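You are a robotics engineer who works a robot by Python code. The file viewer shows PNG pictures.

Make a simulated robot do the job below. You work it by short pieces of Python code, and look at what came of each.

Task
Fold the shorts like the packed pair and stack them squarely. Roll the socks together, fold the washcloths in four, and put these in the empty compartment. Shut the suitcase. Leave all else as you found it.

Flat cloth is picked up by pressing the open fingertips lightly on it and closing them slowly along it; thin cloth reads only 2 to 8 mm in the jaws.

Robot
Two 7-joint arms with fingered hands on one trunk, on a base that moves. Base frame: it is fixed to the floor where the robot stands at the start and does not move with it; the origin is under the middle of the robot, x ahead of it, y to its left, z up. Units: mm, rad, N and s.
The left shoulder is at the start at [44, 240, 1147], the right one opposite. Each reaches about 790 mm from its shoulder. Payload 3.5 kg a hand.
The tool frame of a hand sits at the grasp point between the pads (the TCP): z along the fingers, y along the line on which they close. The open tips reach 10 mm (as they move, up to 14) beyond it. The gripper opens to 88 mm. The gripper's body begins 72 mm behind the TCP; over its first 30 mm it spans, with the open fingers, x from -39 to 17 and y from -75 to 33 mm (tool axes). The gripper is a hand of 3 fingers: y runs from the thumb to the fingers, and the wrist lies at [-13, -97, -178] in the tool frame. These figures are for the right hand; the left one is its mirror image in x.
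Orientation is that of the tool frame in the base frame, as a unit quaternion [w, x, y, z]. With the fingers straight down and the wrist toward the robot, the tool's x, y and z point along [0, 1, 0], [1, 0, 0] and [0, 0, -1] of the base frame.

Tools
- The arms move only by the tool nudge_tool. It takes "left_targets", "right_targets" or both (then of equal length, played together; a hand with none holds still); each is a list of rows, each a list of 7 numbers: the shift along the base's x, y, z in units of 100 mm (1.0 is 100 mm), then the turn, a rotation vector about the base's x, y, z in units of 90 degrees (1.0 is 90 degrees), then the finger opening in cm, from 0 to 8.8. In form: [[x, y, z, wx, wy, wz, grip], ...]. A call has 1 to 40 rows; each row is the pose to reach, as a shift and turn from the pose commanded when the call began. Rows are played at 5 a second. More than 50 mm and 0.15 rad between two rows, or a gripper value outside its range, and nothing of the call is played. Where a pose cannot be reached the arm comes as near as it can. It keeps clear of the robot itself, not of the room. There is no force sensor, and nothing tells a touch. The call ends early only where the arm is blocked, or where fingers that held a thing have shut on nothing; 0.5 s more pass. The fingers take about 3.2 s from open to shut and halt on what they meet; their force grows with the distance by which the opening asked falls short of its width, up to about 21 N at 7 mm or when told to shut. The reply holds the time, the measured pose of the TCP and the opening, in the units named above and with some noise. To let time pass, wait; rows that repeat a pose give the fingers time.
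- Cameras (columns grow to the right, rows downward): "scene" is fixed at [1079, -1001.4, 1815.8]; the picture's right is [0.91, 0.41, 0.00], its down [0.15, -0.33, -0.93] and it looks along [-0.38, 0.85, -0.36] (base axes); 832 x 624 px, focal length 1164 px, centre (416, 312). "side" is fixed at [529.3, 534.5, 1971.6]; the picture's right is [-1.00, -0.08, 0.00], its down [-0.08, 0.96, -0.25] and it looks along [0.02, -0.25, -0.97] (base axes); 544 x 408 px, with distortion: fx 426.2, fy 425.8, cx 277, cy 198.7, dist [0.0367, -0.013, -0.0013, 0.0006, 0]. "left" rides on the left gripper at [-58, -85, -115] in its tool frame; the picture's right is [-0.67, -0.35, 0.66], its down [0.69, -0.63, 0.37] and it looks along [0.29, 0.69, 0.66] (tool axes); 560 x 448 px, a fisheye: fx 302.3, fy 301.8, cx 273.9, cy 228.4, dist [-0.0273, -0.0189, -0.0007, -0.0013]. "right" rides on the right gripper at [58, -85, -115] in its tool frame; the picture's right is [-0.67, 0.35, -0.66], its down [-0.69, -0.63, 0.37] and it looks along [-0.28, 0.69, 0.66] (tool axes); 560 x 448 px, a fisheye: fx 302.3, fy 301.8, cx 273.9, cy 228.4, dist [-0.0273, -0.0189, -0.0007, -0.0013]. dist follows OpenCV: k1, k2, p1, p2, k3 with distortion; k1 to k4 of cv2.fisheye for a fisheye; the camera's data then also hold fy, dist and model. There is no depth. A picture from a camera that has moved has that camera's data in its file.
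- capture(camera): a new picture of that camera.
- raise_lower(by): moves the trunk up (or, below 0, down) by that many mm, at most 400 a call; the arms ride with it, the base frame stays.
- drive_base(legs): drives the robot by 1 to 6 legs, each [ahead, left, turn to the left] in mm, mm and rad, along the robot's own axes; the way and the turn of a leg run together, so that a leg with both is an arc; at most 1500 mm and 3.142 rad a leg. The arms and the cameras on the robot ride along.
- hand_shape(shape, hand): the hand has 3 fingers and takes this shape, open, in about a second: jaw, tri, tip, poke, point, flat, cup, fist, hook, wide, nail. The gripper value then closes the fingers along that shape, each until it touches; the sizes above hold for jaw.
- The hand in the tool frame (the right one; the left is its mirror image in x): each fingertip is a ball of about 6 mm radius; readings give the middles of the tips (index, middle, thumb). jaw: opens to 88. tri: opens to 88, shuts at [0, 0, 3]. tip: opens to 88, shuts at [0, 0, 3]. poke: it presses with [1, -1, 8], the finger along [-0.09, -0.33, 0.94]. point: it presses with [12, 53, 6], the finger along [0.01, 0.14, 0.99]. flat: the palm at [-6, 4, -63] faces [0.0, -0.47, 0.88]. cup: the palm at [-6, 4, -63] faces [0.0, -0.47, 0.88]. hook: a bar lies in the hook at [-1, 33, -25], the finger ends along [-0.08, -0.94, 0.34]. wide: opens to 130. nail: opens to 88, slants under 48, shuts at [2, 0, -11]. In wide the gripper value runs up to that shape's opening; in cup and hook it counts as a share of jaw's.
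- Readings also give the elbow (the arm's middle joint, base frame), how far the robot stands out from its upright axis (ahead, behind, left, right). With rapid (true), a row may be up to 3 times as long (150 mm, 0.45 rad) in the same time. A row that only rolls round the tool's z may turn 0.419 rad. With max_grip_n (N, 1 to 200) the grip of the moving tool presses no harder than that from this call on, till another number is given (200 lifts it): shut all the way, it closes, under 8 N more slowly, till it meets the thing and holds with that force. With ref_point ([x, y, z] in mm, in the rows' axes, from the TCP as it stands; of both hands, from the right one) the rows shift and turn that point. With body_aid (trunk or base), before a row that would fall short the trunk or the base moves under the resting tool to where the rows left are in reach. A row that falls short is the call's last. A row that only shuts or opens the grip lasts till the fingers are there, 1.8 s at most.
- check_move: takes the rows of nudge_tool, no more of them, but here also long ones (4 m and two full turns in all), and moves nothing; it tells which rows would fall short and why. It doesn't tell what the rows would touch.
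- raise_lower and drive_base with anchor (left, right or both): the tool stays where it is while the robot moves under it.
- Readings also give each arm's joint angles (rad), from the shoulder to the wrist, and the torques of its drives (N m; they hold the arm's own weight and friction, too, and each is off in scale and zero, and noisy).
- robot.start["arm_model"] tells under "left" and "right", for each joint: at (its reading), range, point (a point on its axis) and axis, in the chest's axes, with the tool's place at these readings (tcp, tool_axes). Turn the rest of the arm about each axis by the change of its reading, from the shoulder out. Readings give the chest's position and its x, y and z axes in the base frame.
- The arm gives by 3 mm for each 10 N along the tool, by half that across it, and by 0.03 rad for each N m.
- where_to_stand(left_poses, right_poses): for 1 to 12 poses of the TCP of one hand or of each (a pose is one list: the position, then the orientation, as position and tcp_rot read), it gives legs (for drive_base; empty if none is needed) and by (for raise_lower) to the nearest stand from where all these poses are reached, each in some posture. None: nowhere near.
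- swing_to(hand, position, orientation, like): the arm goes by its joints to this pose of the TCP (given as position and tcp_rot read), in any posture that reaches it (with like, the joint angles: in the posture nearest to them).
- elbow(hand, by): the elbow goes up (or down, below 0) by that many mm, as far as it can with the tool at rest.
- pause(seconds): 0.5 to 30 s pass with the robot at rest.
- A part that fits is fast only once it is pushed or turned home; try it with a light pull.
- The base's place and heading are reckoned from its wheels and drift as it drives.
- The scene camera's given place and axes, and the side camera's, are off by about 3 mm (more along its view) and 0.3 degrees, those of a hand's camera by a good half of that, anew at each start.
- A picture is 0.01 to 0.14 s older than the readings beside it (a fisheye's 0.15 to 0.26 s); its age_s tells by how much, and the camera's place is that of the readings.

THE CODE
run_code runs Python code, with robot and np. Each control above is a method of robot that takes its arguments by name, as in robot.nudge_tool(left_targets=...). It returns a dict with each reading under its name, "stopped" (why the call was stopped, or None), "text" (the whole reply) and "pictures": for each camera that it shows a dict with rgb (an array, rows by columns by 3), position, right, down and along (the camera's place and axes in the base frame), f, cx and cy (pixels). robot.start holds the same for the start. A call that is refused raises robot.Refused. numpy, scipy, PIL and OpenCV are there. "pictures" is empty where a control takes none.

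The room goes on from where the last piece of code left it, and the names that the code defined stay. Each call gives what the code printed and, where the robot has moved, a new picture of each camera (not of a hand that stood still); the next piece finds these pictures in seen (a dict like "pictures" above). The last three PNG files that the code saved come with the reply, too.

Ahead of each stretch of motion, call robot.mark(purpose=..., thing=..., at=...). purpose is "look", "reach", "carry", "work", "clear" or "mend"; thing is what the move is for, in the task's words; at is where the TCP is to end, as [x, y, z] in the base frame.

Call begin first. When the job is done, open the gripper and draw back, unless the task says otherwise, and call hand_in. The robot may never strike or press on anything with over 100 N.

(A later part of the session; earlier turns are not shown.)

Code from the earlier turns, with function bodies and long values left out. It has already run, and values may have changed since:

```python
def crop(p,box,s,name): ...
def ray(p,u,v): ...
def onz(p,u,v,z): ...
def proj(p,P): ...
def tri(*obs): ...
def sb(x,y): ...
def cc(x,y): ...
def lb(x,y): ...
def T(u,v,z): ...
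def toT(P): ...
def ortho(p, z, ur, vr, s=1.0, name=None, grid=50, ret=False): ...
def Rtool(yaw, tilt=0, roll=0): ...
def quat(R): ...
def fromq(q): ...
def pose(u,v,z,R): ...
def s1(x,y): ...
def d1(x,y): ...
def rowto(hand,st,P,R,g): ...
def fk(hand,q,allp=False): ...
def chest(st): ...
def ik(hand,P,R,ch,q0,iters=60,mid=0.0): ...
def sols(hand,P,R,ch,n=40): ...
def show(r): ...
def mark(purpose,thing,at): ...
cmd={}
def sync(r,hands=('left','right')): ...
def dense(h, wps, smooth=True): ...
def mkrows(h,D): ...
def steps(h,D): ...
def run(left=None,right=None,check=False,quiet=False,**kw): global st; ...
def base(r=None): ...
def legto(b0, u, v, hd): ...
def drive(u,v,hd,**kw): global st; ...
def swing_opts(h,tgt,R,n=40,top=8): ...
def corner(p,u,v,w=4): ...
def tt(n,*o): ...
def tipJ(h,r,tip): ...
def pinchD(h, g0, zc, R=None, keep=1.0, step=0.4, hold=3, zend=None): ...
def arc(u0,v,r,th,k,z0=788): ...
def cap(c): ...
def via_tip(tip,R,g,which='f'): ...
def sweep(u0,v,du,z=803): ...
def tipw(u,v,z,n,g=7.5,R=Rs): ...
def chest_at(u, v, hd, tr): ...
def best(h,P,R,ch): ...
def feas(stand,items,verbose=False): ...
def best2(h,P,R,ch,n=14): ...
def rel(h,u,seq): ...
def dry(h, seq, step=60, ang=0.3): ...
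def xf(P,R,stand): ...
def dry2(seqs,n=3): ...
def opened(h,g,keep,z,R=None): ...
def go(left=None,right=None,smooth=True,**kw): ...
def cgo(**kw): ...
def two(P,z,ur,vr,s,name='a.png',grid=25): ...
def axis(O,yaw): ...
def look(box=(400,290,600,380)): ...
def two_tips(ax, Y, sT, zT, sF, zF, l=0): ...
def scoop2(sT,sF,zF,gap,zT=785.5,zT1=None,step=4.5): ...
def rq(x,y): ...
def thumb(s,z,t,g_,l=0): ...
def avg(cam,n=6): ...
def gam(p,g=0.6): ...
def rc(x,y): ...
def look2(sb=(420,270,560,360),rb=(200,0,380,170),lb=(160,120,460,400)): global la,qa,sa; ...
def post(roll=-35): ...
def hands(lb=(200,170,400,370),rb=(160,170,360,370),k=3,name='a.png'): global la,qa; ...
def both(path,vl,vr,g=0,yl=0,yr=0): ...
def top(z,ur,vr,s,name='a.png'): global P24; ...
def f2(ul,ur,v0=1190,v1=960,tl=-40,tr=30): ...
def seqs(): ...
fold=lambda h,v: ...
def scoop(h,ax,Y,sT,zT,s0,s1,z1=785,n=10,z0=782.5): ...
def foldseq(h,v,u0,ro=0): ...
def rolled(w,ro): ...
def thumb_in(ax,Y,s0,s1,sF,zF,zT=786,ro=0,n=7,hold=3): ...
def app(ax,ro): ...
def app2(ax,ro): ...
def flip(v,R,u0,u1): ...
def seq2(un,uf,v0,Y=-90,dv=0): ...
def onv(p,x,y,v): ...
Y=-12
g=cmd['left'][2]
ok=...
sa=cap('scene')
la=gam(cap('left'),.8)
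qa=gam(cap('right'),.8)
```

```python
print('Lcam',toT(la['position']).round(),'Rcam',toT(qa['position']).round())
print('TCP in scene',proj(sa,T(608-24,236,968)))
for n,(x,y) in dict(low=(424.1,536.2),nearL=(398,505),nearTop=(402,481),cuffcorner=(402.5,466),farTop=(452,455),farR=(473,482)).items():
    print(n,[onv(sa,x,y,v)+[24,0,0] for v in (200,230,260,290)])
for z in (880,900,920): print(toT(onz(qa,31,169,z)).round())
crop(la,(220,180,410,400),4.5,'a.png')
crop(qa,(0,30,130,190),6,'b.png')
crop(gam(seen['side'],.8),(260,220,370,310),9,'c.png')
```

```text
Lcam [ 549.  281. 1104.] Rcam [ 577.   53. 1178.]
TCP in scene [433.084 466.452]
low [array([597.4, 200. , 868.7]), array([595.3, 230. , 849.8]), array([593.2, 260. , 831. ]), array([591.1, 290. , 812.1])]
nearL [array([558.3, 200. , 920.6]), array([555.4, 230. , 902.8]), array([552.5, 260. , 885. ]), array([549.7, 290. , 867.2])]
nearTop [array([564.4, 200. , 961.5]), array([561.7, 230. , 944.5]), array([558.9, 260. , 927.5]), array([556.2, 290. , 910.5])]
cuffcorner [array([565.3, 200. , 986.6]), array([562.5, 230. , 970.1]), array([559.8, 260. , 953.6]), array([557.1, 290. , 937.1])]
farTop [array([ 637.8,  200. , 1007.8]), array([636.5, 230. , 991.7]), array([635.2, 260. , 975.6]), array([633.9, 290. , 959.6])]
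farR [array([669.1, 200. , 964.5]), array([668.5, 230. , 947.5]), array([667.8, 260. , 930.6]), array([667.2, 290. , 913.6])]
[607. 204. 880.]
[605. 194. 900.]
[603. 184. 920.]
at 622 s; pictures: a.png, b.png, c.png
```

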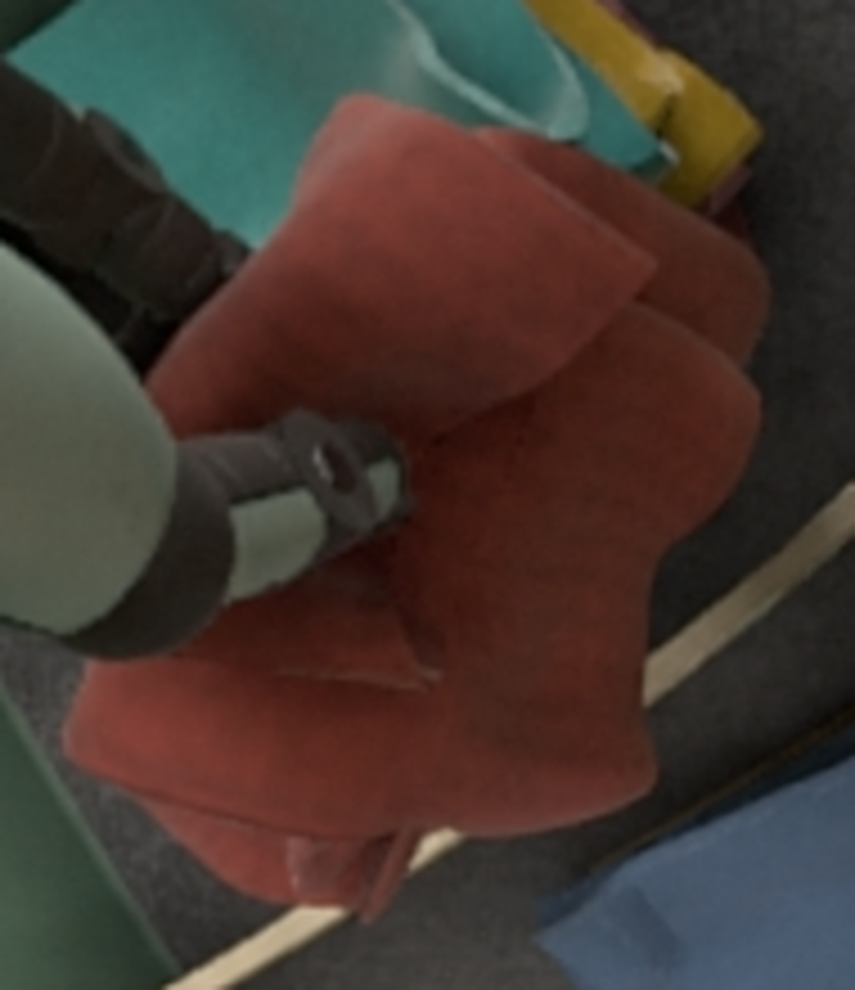

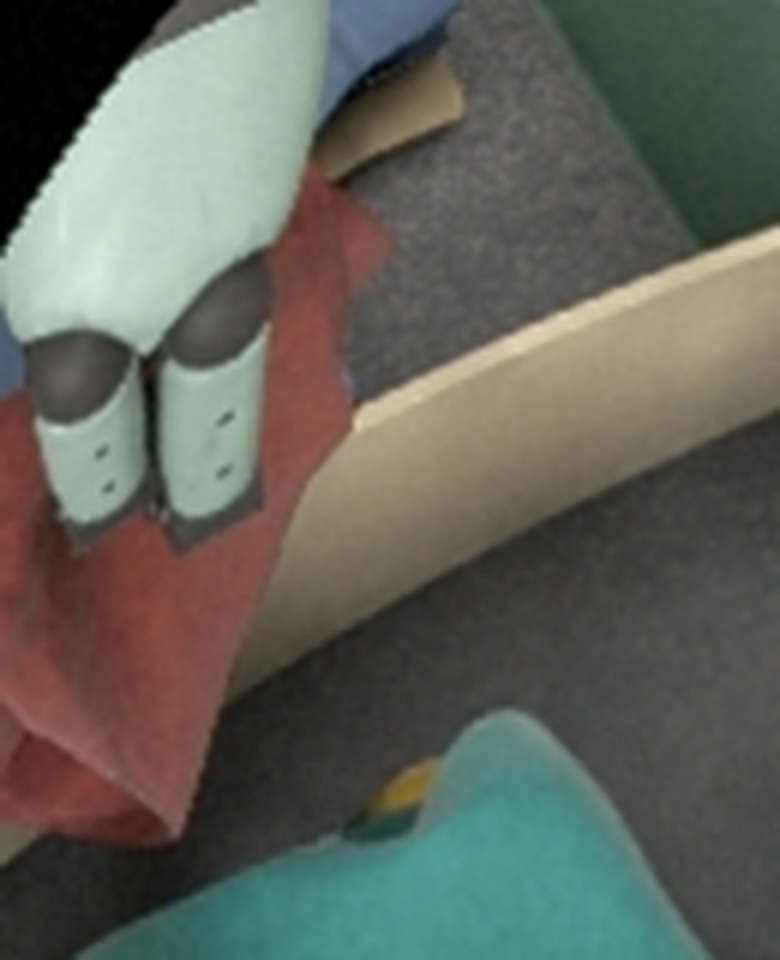

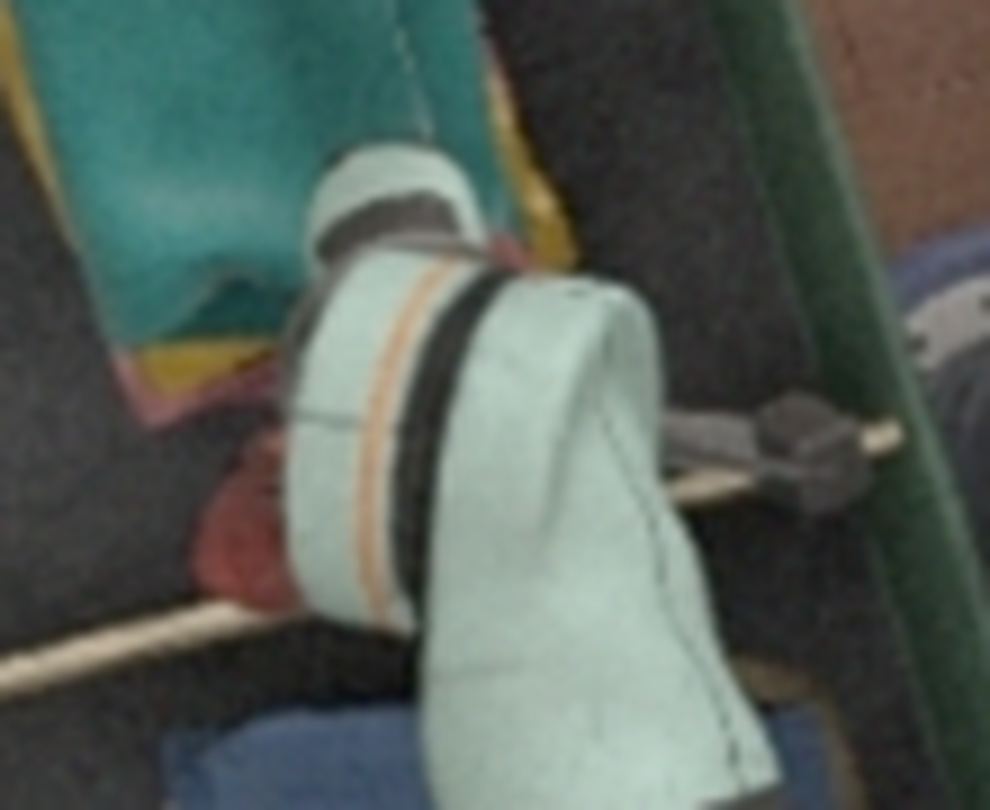

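```python
mark('carry','rolled socks',(598,240,850))
ok=cgo(left=[((602,246,962),Rtool(-108,-17,-5),g,4),((598,245,918),Rtool(-113,-16,-8),g,4)])
print(ok)
sa=cap('scene');la=gam(cap('left'),.8);qa=gam(cap('right'),.8)
crop(gam(sa,.8),(280,370,600,624),3.4,'b.png')
ortho(la,860,(480,760),(130,350),3.2,'a.png')
ortho(qa,850,(480,760),(130,350),3.2,'c.png')
print(toT(la['position']).round())
```

```text
left 8 rows; max step [15.02   0.075]
every row is in reach
left: T[598.2 242.6 918. ] y[-0.38 -0.88 -0.28] z[-0.02  0.31 -0.95] open 8.6 el[ 575.  550. 1111.] q[ 1.92  0.35 -1.3   1.35  2.44 -1.57 -0.06]
    tips [[-2.9, 10.9, 3.2], [8.0, 8.2, 1.8], [-5.0, -5.3, 0.5]] tq [14.88, 3.44, 7.45, -1.07, 0.25, 0.05, 0.08]
right: T[ 649.9    7.7 1049.4] y[ 0.97  0.17 -0.17] z[-0.17 -0.03 -0.99] open 35.8 el[ 333. -141. 1182.] q[ 2.09  1.8  -1.5   1.92  2.25 -1.56  0.86]
    tips [[4.8, 23.7, 3.0], [-10.5, 24.1, 2.8], [-0.1, -25.1, 2.1]] tq [10.01, -0.71, 6.9, -2.25, -0.03, 0.22, -0.03]
base [170. 372.] hd -0.6 chest [ 217.  368. 1067.] bow 14.2 travel [-149.0, 305.0] t 623.7
left joints allow a turn about the tool's z of: [0.698, -1.571]
True
[ 578.  303. 1059.]
at 624 s; pictures: scene, left, side, b.png, a.png, c.png
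```

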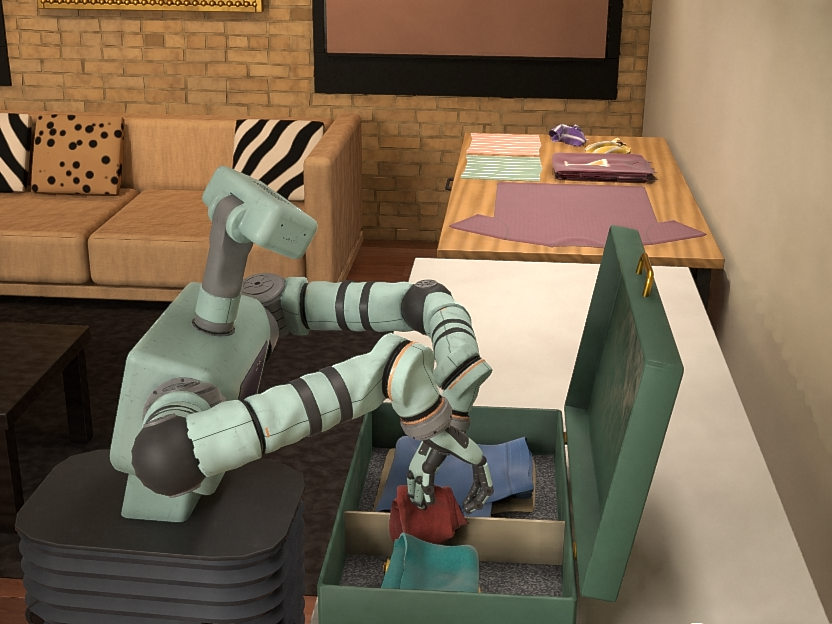

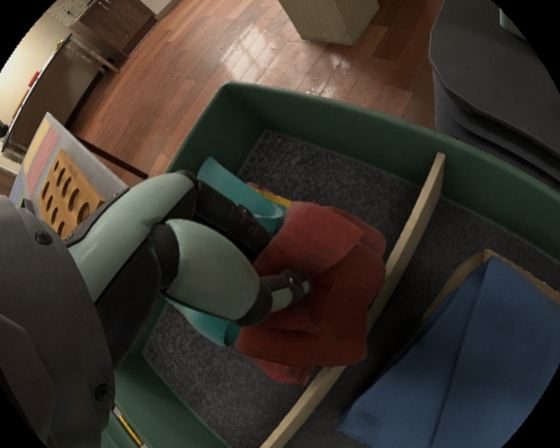

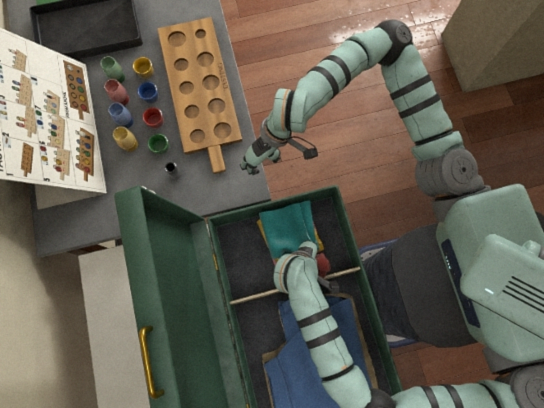

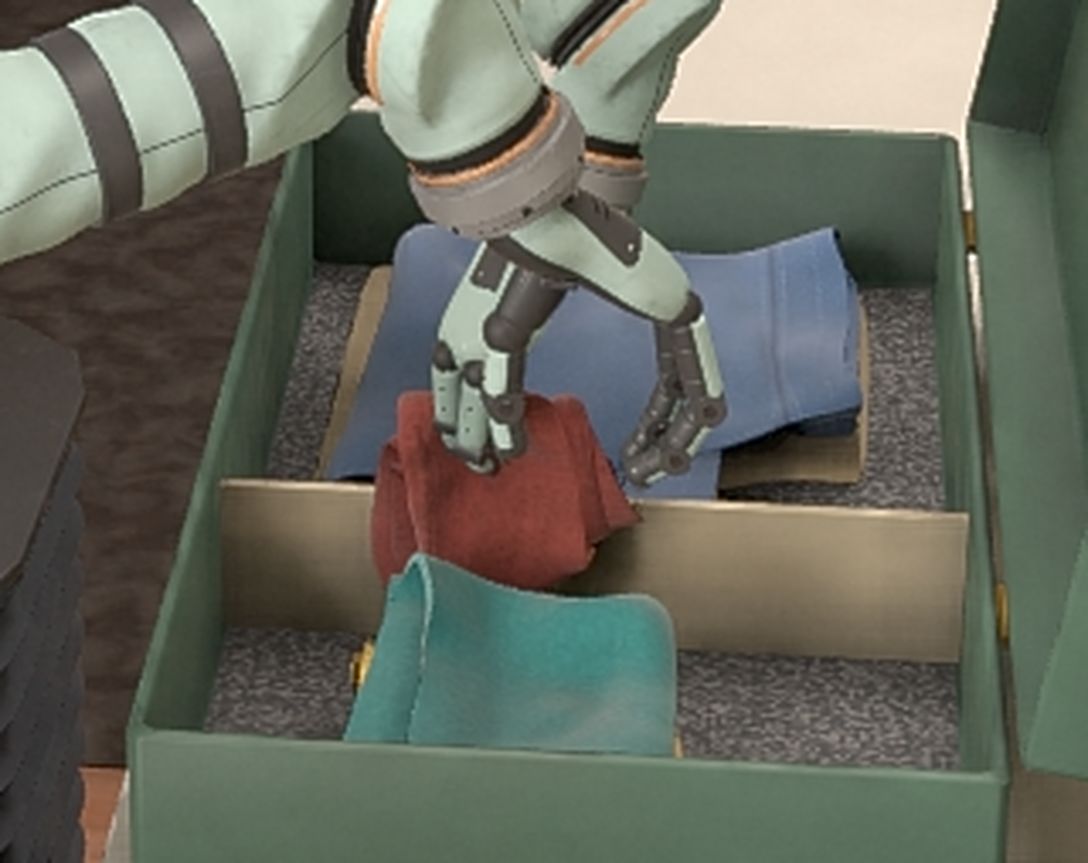

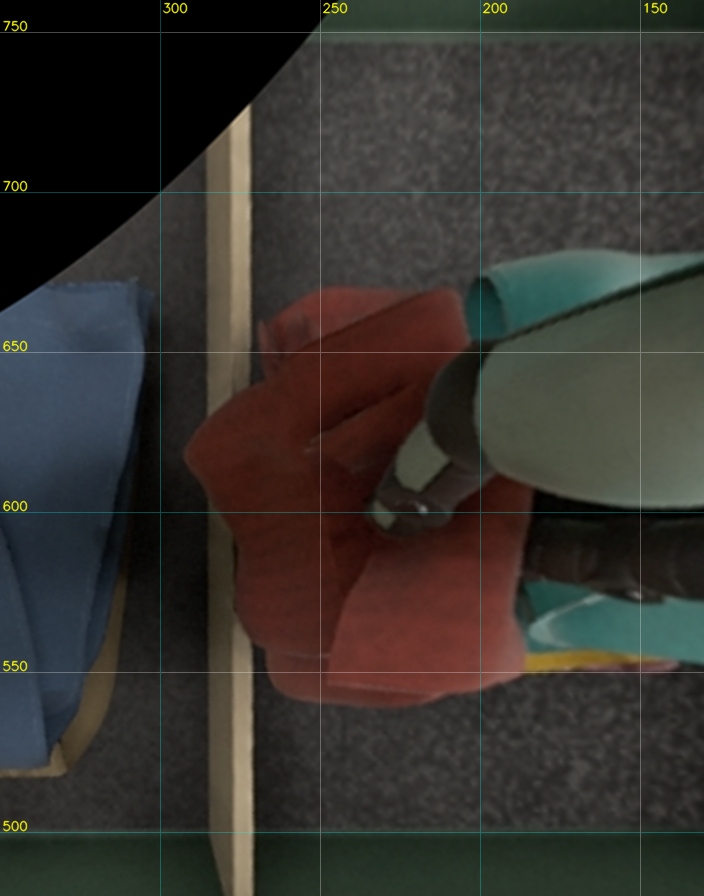

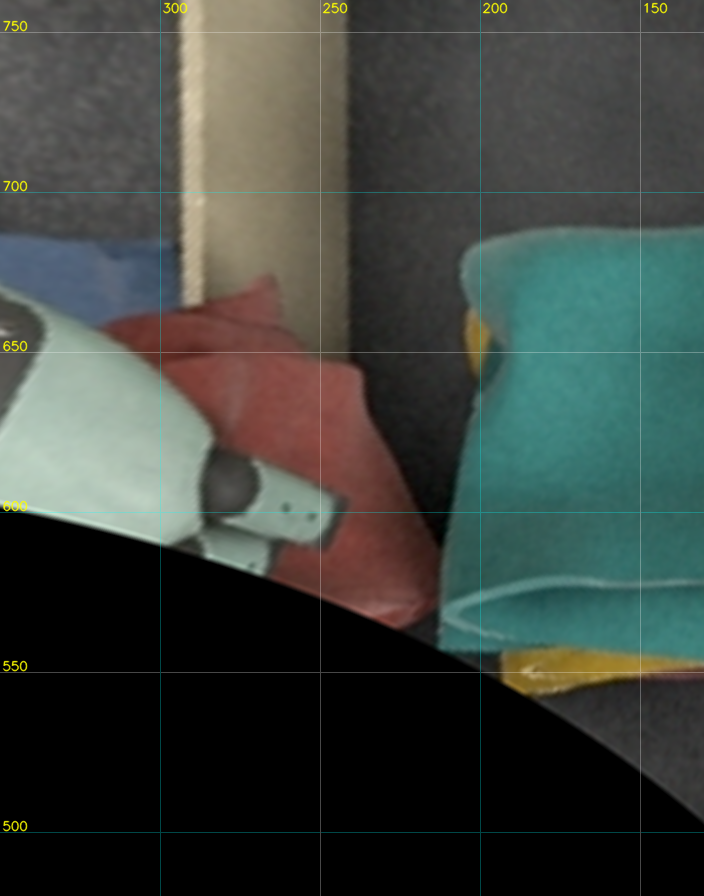

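```python
ok=cgo(left=[((598,233,896),Rtool(-113,-14,-8),g,2),((598,227,874),Rtool(-112,-12,-8),g,2),((598,234,850),Rtool(-110,-10,-8),g,3)])
print(ok)
sa=cap('scene');la=gam(cap('left'),.75);qa=gam(cap('right'),.8)
crop(gam(sa,.8),(280,370,600,624),3.4,'b.png')
ortho(la,845,(480,760),(130,350),3.2,'a.png')
ortho(qa,850,(480,760),(130,350),3.2,'c.png')
print(toT(la['position']).round())
```

```text
left 7 rows; max step [15.429  0.02 ]
every row is in reach
left: T[597.6 232.4 850.1] y[-0.34 -0.92 -0.18] z[-0.07  0.21 -0.97] open 8.6 el[ 579.  560. 1056.] q[ 1.75  0.32 -1.31  1.37  2.26 -1.4  -0.13]
    tips [[-2.9, 10.9, 3.2], [8.0, 8.2, 1.8], [-4.2, -4.7, 1.1]] tq [15.37, 2.51, 7.23, -0.29, 0.24, 0.08, 0.07]
right: T[ 650.     8.1 1049.5] y[ 0.97  0.17 -0.17] z[-0.17 -0.03 -0.99] open 35.8 el[ 333. -141. 1182.] q[ 2.09  1.8  -1.5   1.92  2.25 -1.56  0.86]
    tips [[4.8, 23.7, 3.0], [-10.5, 24.1, 2.8], [-0.1, -25.1, 2.1]] tq [9.96, -0.59, 6.86, -2.36, -0.02, 0.21, -0.05]
base [170. 372.] hd -0.6 chest [ 216.  368. 1067.] bow 14.2 travel [-149.0, 305.0] t 625.7
left joints allow a turn about the tool's z of: [0.873, -1.571]
True
[579. 305. 985.]
at 627 s; pictures: scene, left, side, b.png, a.png, c.png
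```

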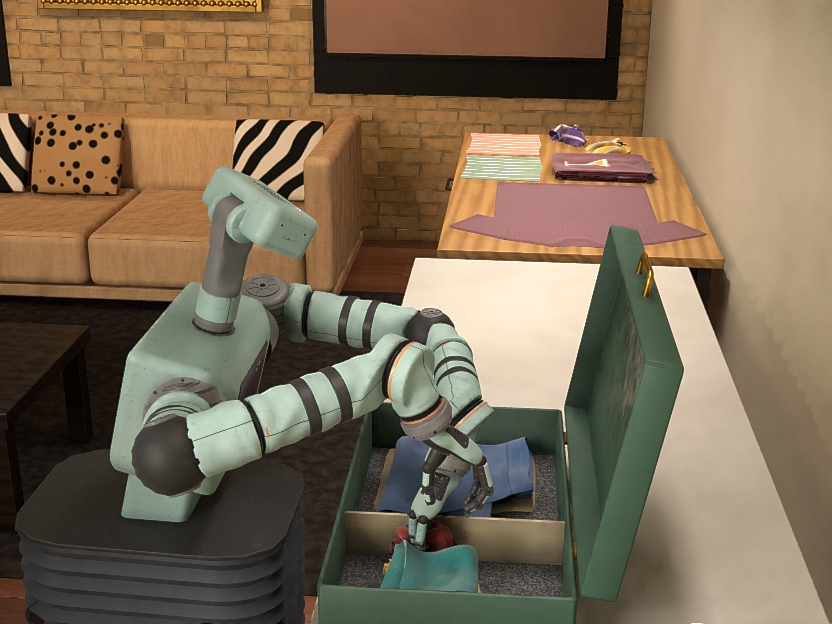

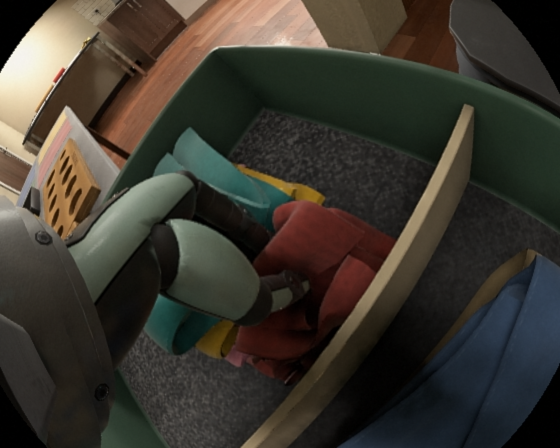

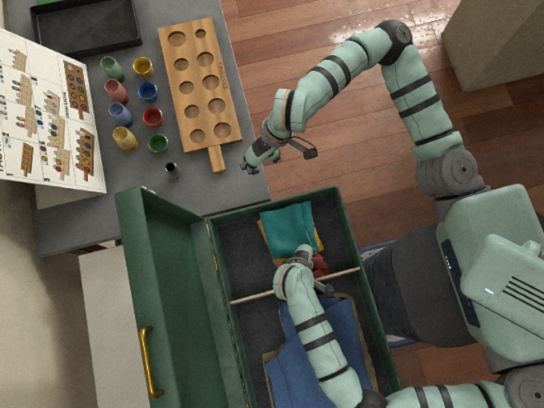

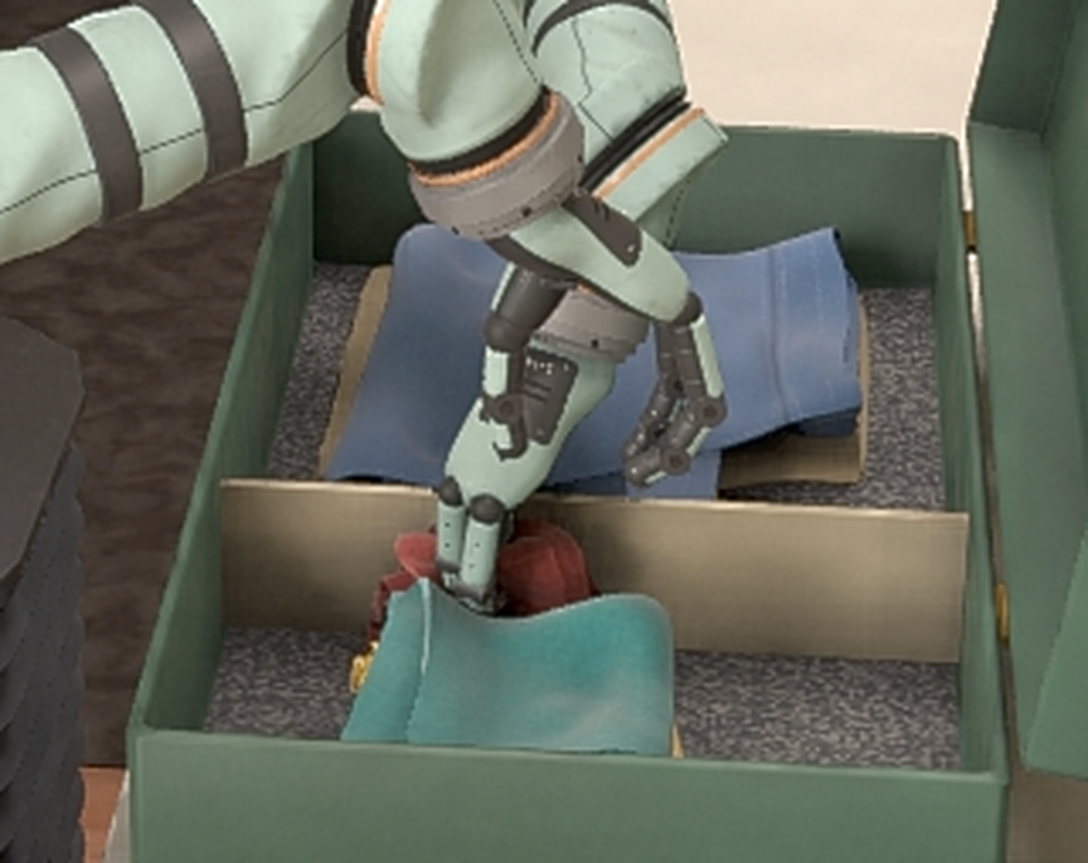

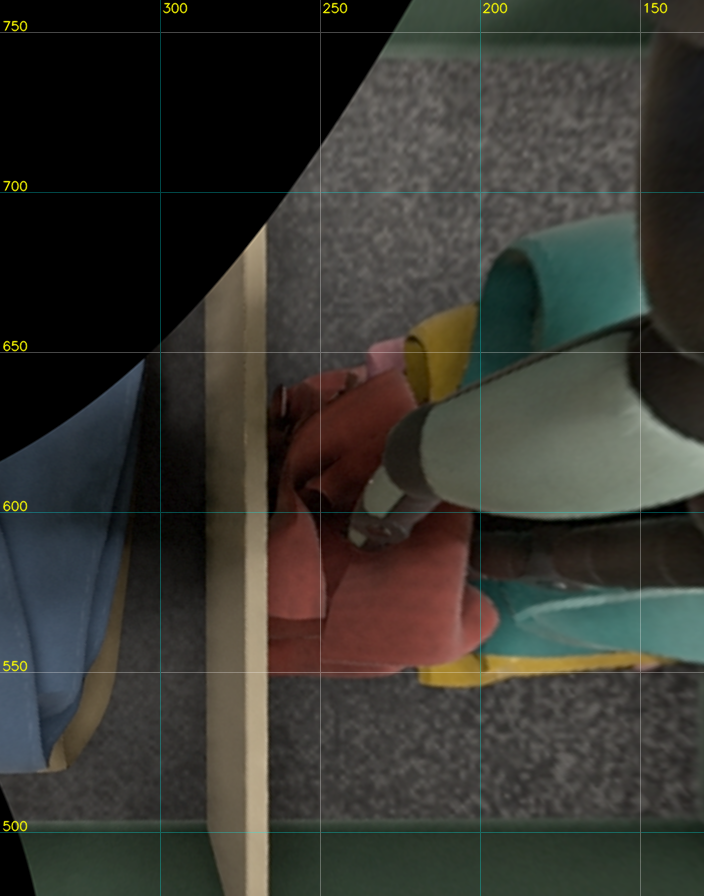

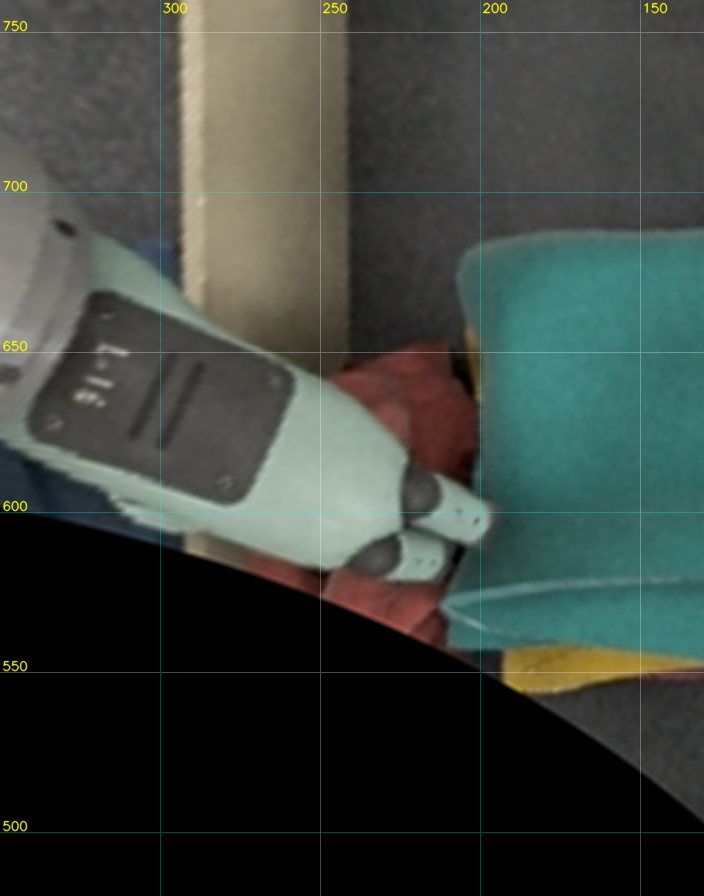

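```python
mark('clear','rolled socks',(600,260,980))
ok=cgo(left=[((599,238,847),Rtool(-110,-10,-8),1.5,3),((600,242,848),Rtool(-110,-10,-8),2.5,3),((601,241,866),Rtool(-110,-10,-8),2.7,3),((603,240,900),Rtool(-108,-10,-6),2.8,3),((610,260,980),Rtool(-85,-10,0),3.6,5)])
print(ok)
sa=avg('scene',2);la=gam(avg('left',2),.7);qa=gam(avg('right',2),.75)
crop(gam(sa,.8),(280,370,600,624),3.4,'b.png')
ortho(la,845,(480,760),(130,350),3.2,'a.png')
ortho(qa,850,(480,760),(130,350),3.2,'c.png')
print(toT(la['position']).round())
```

```text
left 17 rows; max step [21.543  0.079]
every row is in reach
left: T[609.6 258.2 980.6] y[ 0.09 -0.98 -0.17] z[-0.01  0.17 -0.98] open 34.7 el[ 569.  609. 1167.] q[ 2.05  0.59 -1.32  1.64  2.2  -1.3   0.4 ]
    tips [[-4.9, 24.1, 2.5], [8.8, 23.9, 2.1], [-0.6, -24.7, 3.3]] tq [14.82, 3.39, 6.88, -2.45, 0.03, 0.06, 0.05]
right: T[ 649.9    7.8 1049.4] y[ 0.97  0.17 -0.17] z[-0.17 -0.03 -0.99] open 35.8 el[ 334. -142. 1182.] q[ 2.1   1.81 -1.5   1.92  2.25 -1.56  0.86]
    tips [[4.8, 23.7, 3.0], [-10.5, 24.1, 2.8], [-0.1, -25.1, 2.1]] tq [10.04, -1.57, 6.95, -2.3, -0.02, 0.18, -0.03]
base [170. 372.] hd -0.6 chest [ 216.  368. 1066.] bow 14.2 travel [-149.0, 305.0] t 630.7
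left joints allow a turn about the tool's z of: [1.047, -1.745]
True
[ 545.  316. 1108.]
at 631 s; pictures: scene, left, side, b.png, a.png, c.png
```

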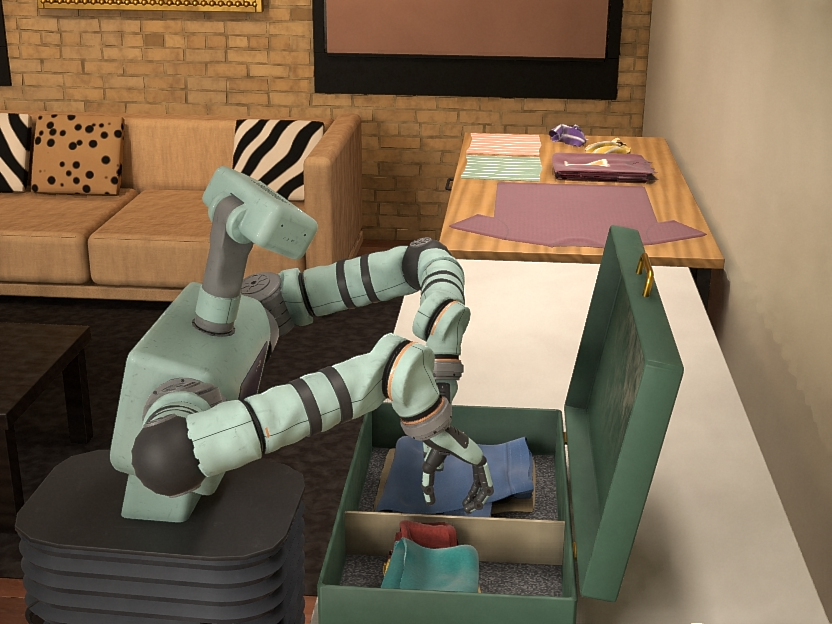

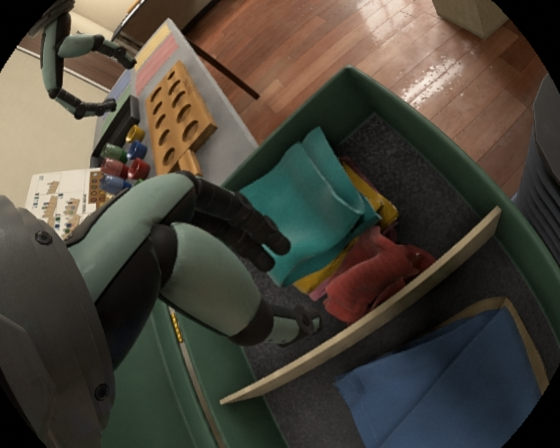

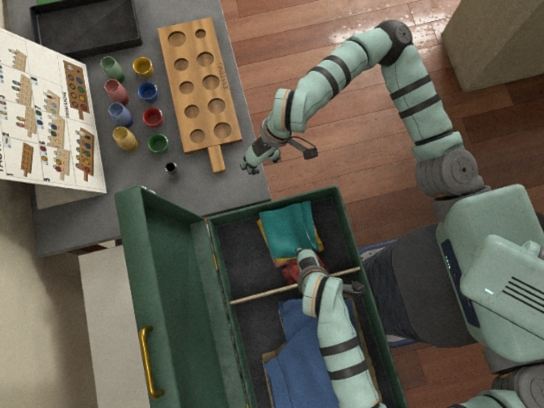

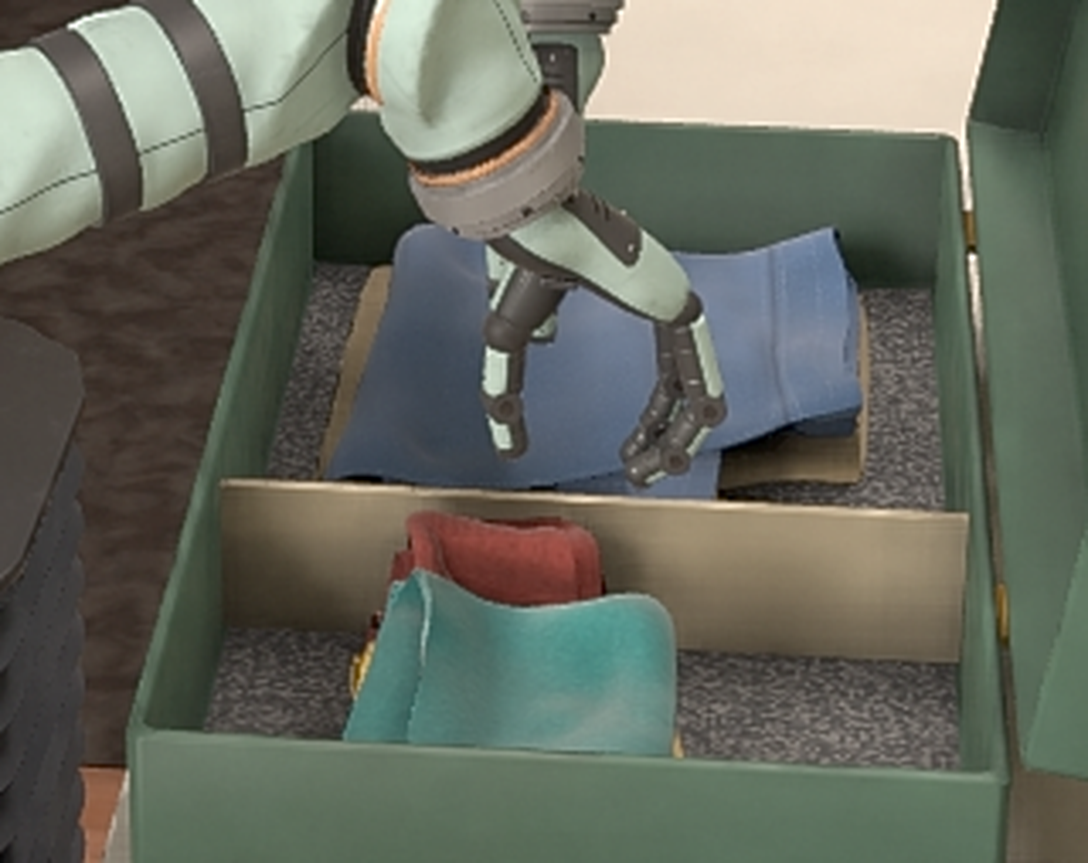

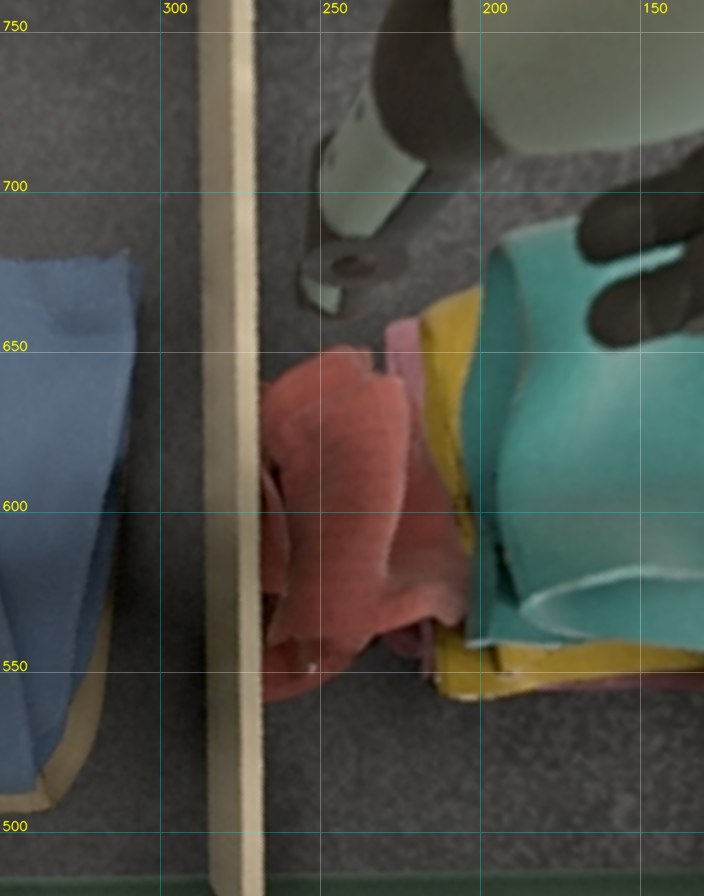

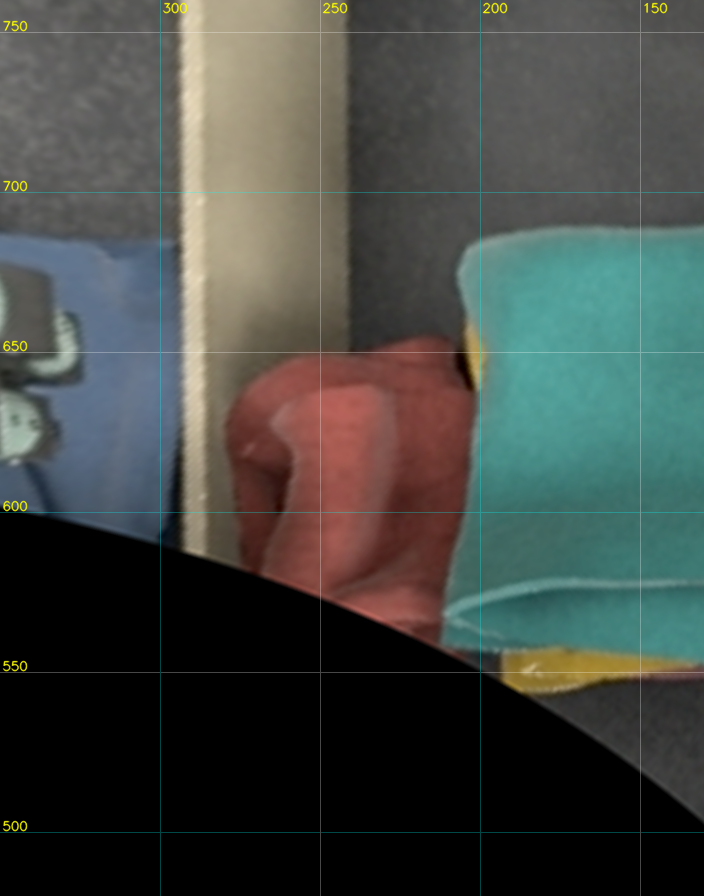

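```python
sa=avg('scene',6);da=avg('side',6)
crop(gam(sa,.8),(590,215,700,385),6,'a.png')
crop(gam(da,.7),(105,290,225,408),8,'b.png')
crop(gam(sa,.8),(540,200,720,624),2.4,'c.png')
```

```text
at 631 s; pictures: a.png, b.png, c.png
```

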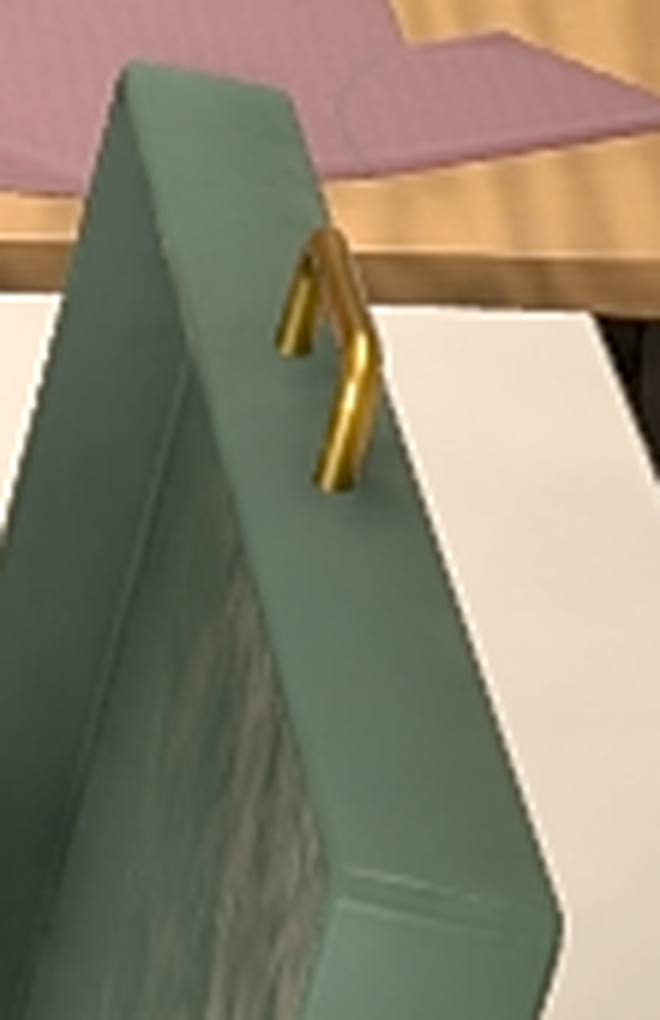

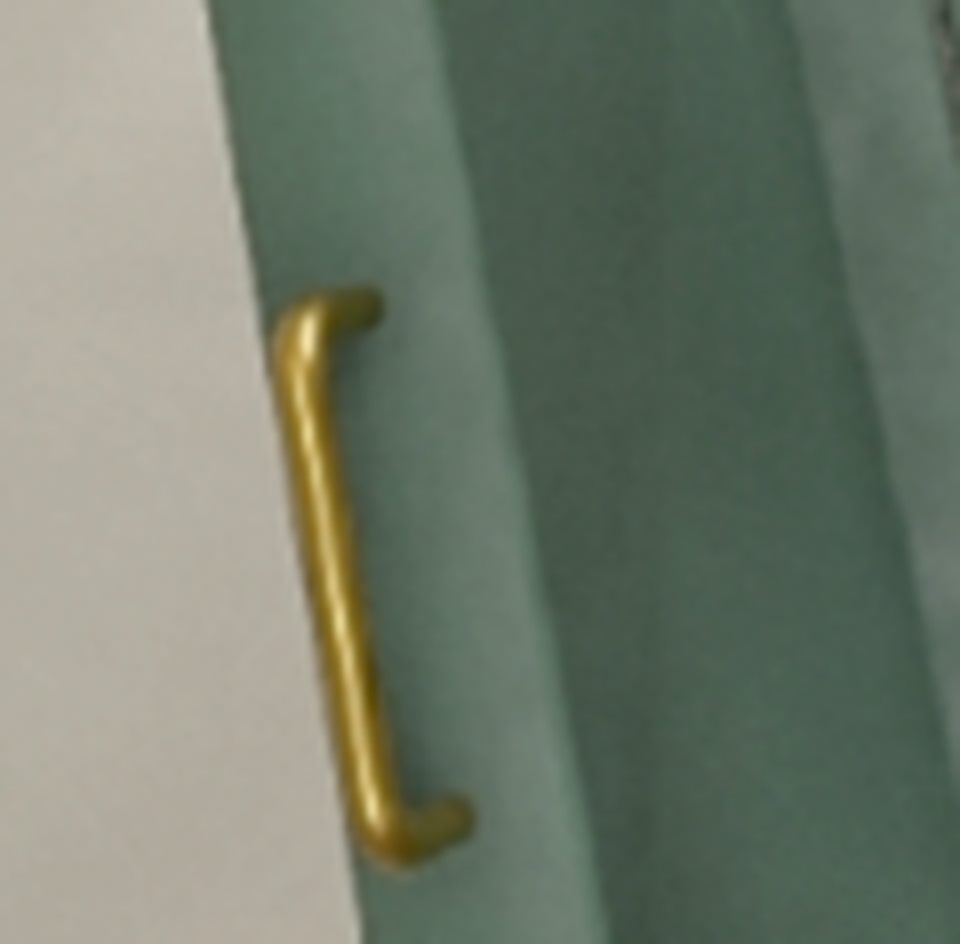

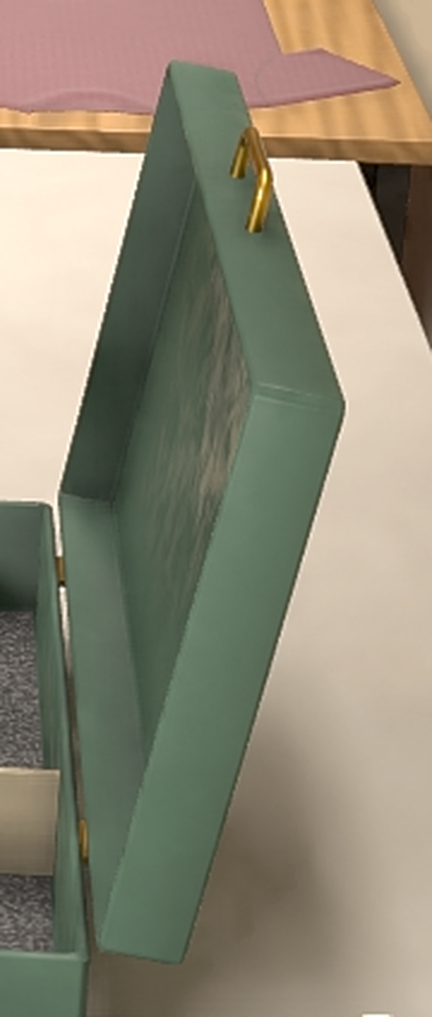

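```python
A=lambda x,y:(590+x/6-.5+1/12,215+y/6-.5+1/12)
B=lambda x,y:(105+x/8-.5+1/16,290+y/8-.5+1/16)
pR=tt('postR',(sa,*A(335,484)),(da,*B(362,308)))
pL=tt('postL',(sa,*A(292,348)),(da,*B(452,818)))
bR=tt('barR',(sa,*A(362,345)),(da,*B(298,325)))
bL=tt('barL',(sa,*A(325,238)),(da,*B(385,848)))
crop(gam(da,.7),(100,175,240,320),7,'a.png')
crop(gam(sa,.8),(550,390,630,624),4.5,'b.png')
crop(gam(qa,.9),(150,60,300,200),6,'c.png')
```

```text
postR [ 888.6  297.9 1228.2] [1.5, 1.5] [(645.4, 295.2), (149.8, 328.1)]
postL [ 888.6  398.6 1227.9] [1.7, 1.7] [(638.2, 272.6), (161.1, 391.8)]
barR [ 892.1  299.1 1263.3] [0.8, 0.8] [(649.9, 272.1), (141.8, 330.2)]
barL [ 894.   397.5 1257.8] [1.0, 1.0] [(643.8, 254.2), (152.7, 395.6)]
at 631 s; pictures: a.png, b.png, c.png
```

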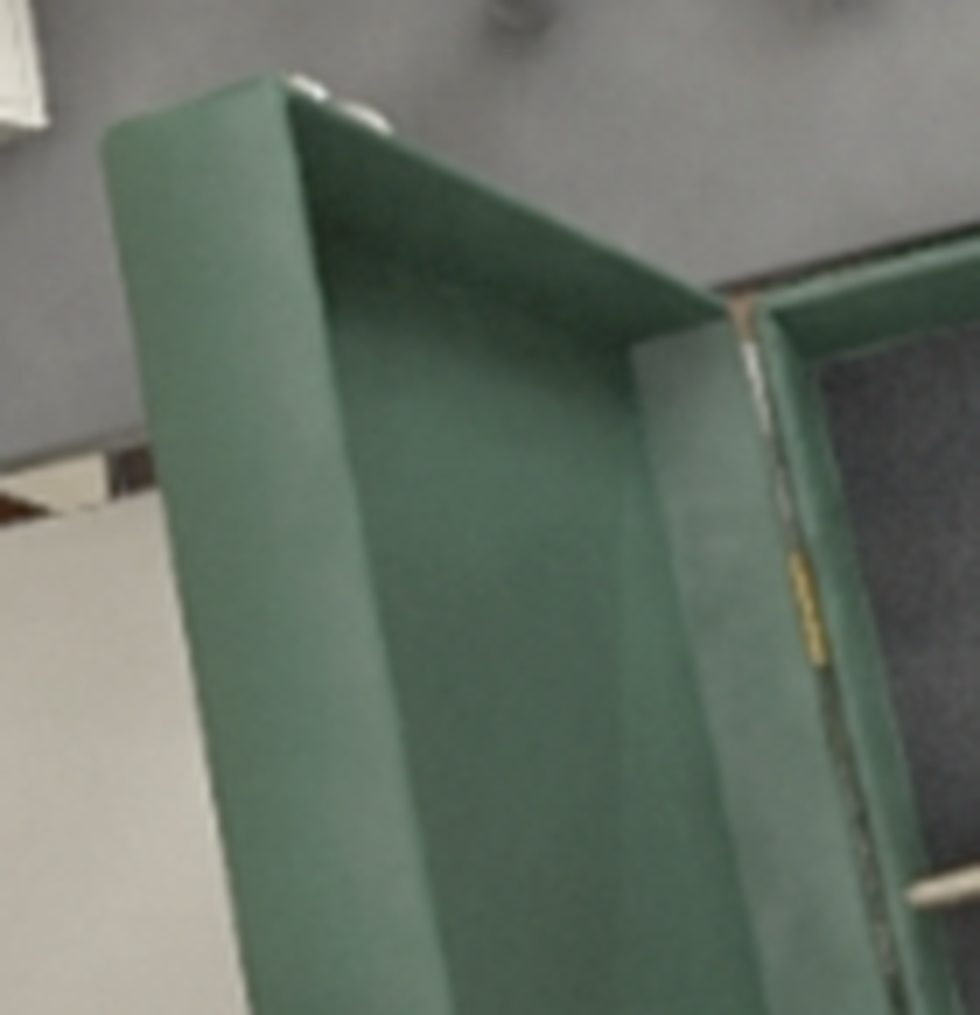

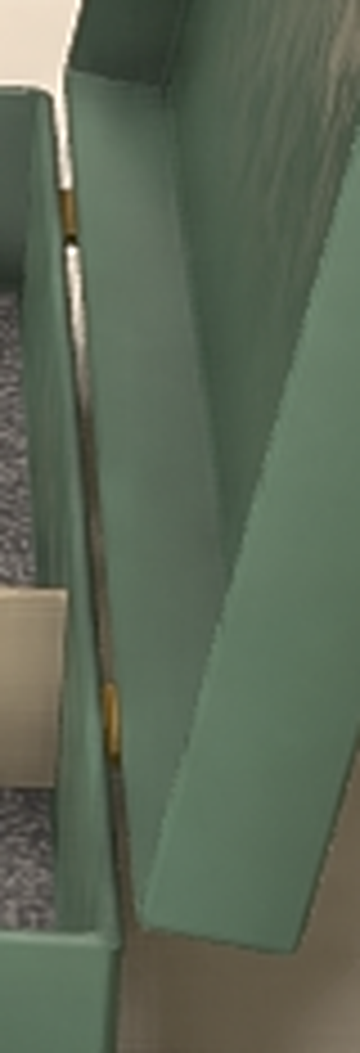

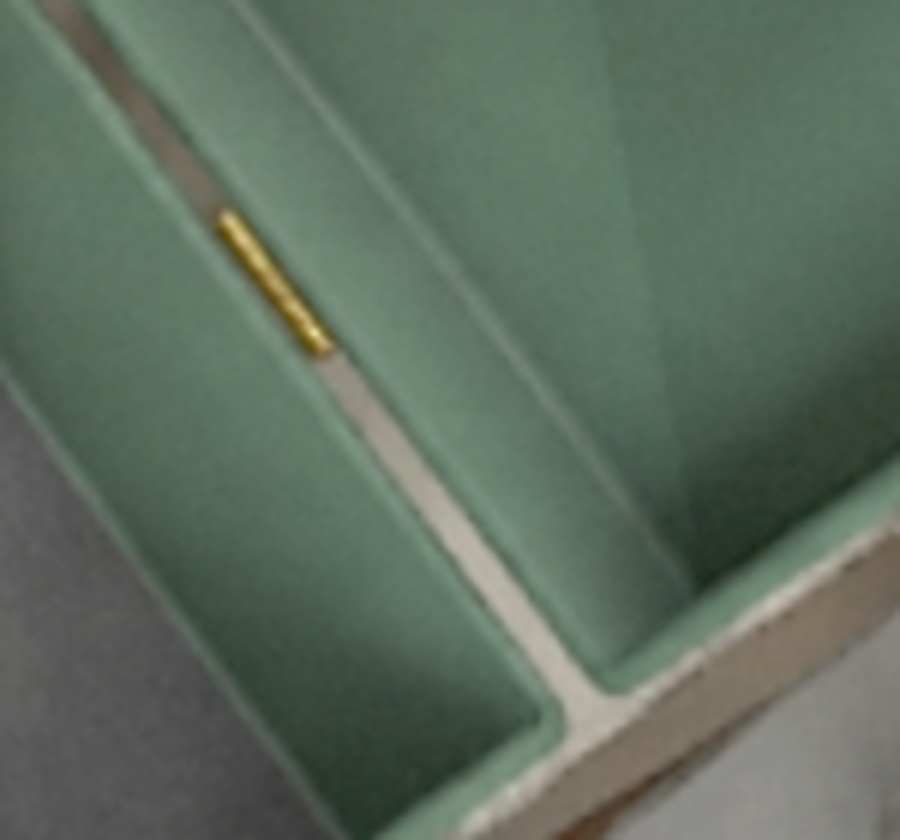

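```python
D_=lambda x,y:(100+x/7-.5,175+y/7-.5)
S_=lambda x,y:(550+x/4.5-.5,390+y/4.5-.5)
Q_=lambda x,y:(150+x/6-.5,60+y/6-.5)
hF=tt('hinge R fixed',(sa,*S_(113,720)),(da,*D_(809,610)))
cF=tt('lid top inner corner R',(sa,*A(335,868)),(da,*D_(280,74)))
cO=tt('lid top outer corner R',(sa,*A(560,915)),(da,*D_(108,132)))
print('hinge from right cam',[toT(onz(qa,*Q_(275,283),z)).round(1) for z in (hF[2],875,880)])
print('hinge from left cam',[toT(onz(la,177,325,z)).round(1) for z in (hF[2],875,880)])
hH=tt('hinge hands',(qa,*Q_(275,283)),(la,177,325))
print('hinge L',toT(onz(sa,*S_(69,213),hF[2])).round(1))
print('case front R corner',toT(onz(sa,319,585,878)).round(1),toT(onz(da,338,186,878)).round(1),toT(onz(qa,18,376,878)).round(1),toT(onz(la,349,66,878)).round(1))
crop(la,(150,290,210,360),10,'a.png')
```

```text
hinge R fixed [798.4 168.4 877. ] [2.3, 2.3] [(574.6, 549.5), (215.1, 261.6)]
lid top inner corner R [ 861.4   50.3 1233.3] [0.3, 0.3] [(645.4, 359.2), (139.5, 185.1)]
lid top outer corner R [ 908.9   51.1 1223.9] [0.7, 0.7] [(682.9, 367.1), (114.9, 193.4)]
hinge from right cam [array([830.8, 175.4, 877. ]), array([832.4, 176.2, 875. ]), array([828.2, 174.2, 880. ])]
hinge from left cam [array([826.8, 167.4, 877. ]), array([829.2, 166.1, 875. ]), array([823.2, 169.3, 880. ])]
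hinge hands [822.  171.3 883.9] [2.3, 2.3] [(195.3, 106.7), (177, 325)]
hinge L [796.6 525.8 877. ]
case front R corner [437.8  49.  878. ] [438.8  56.2 878. ] [467.   53.7 878. ] [470.3  56.4 878. ]
at 631 s; pictures: a.png
```

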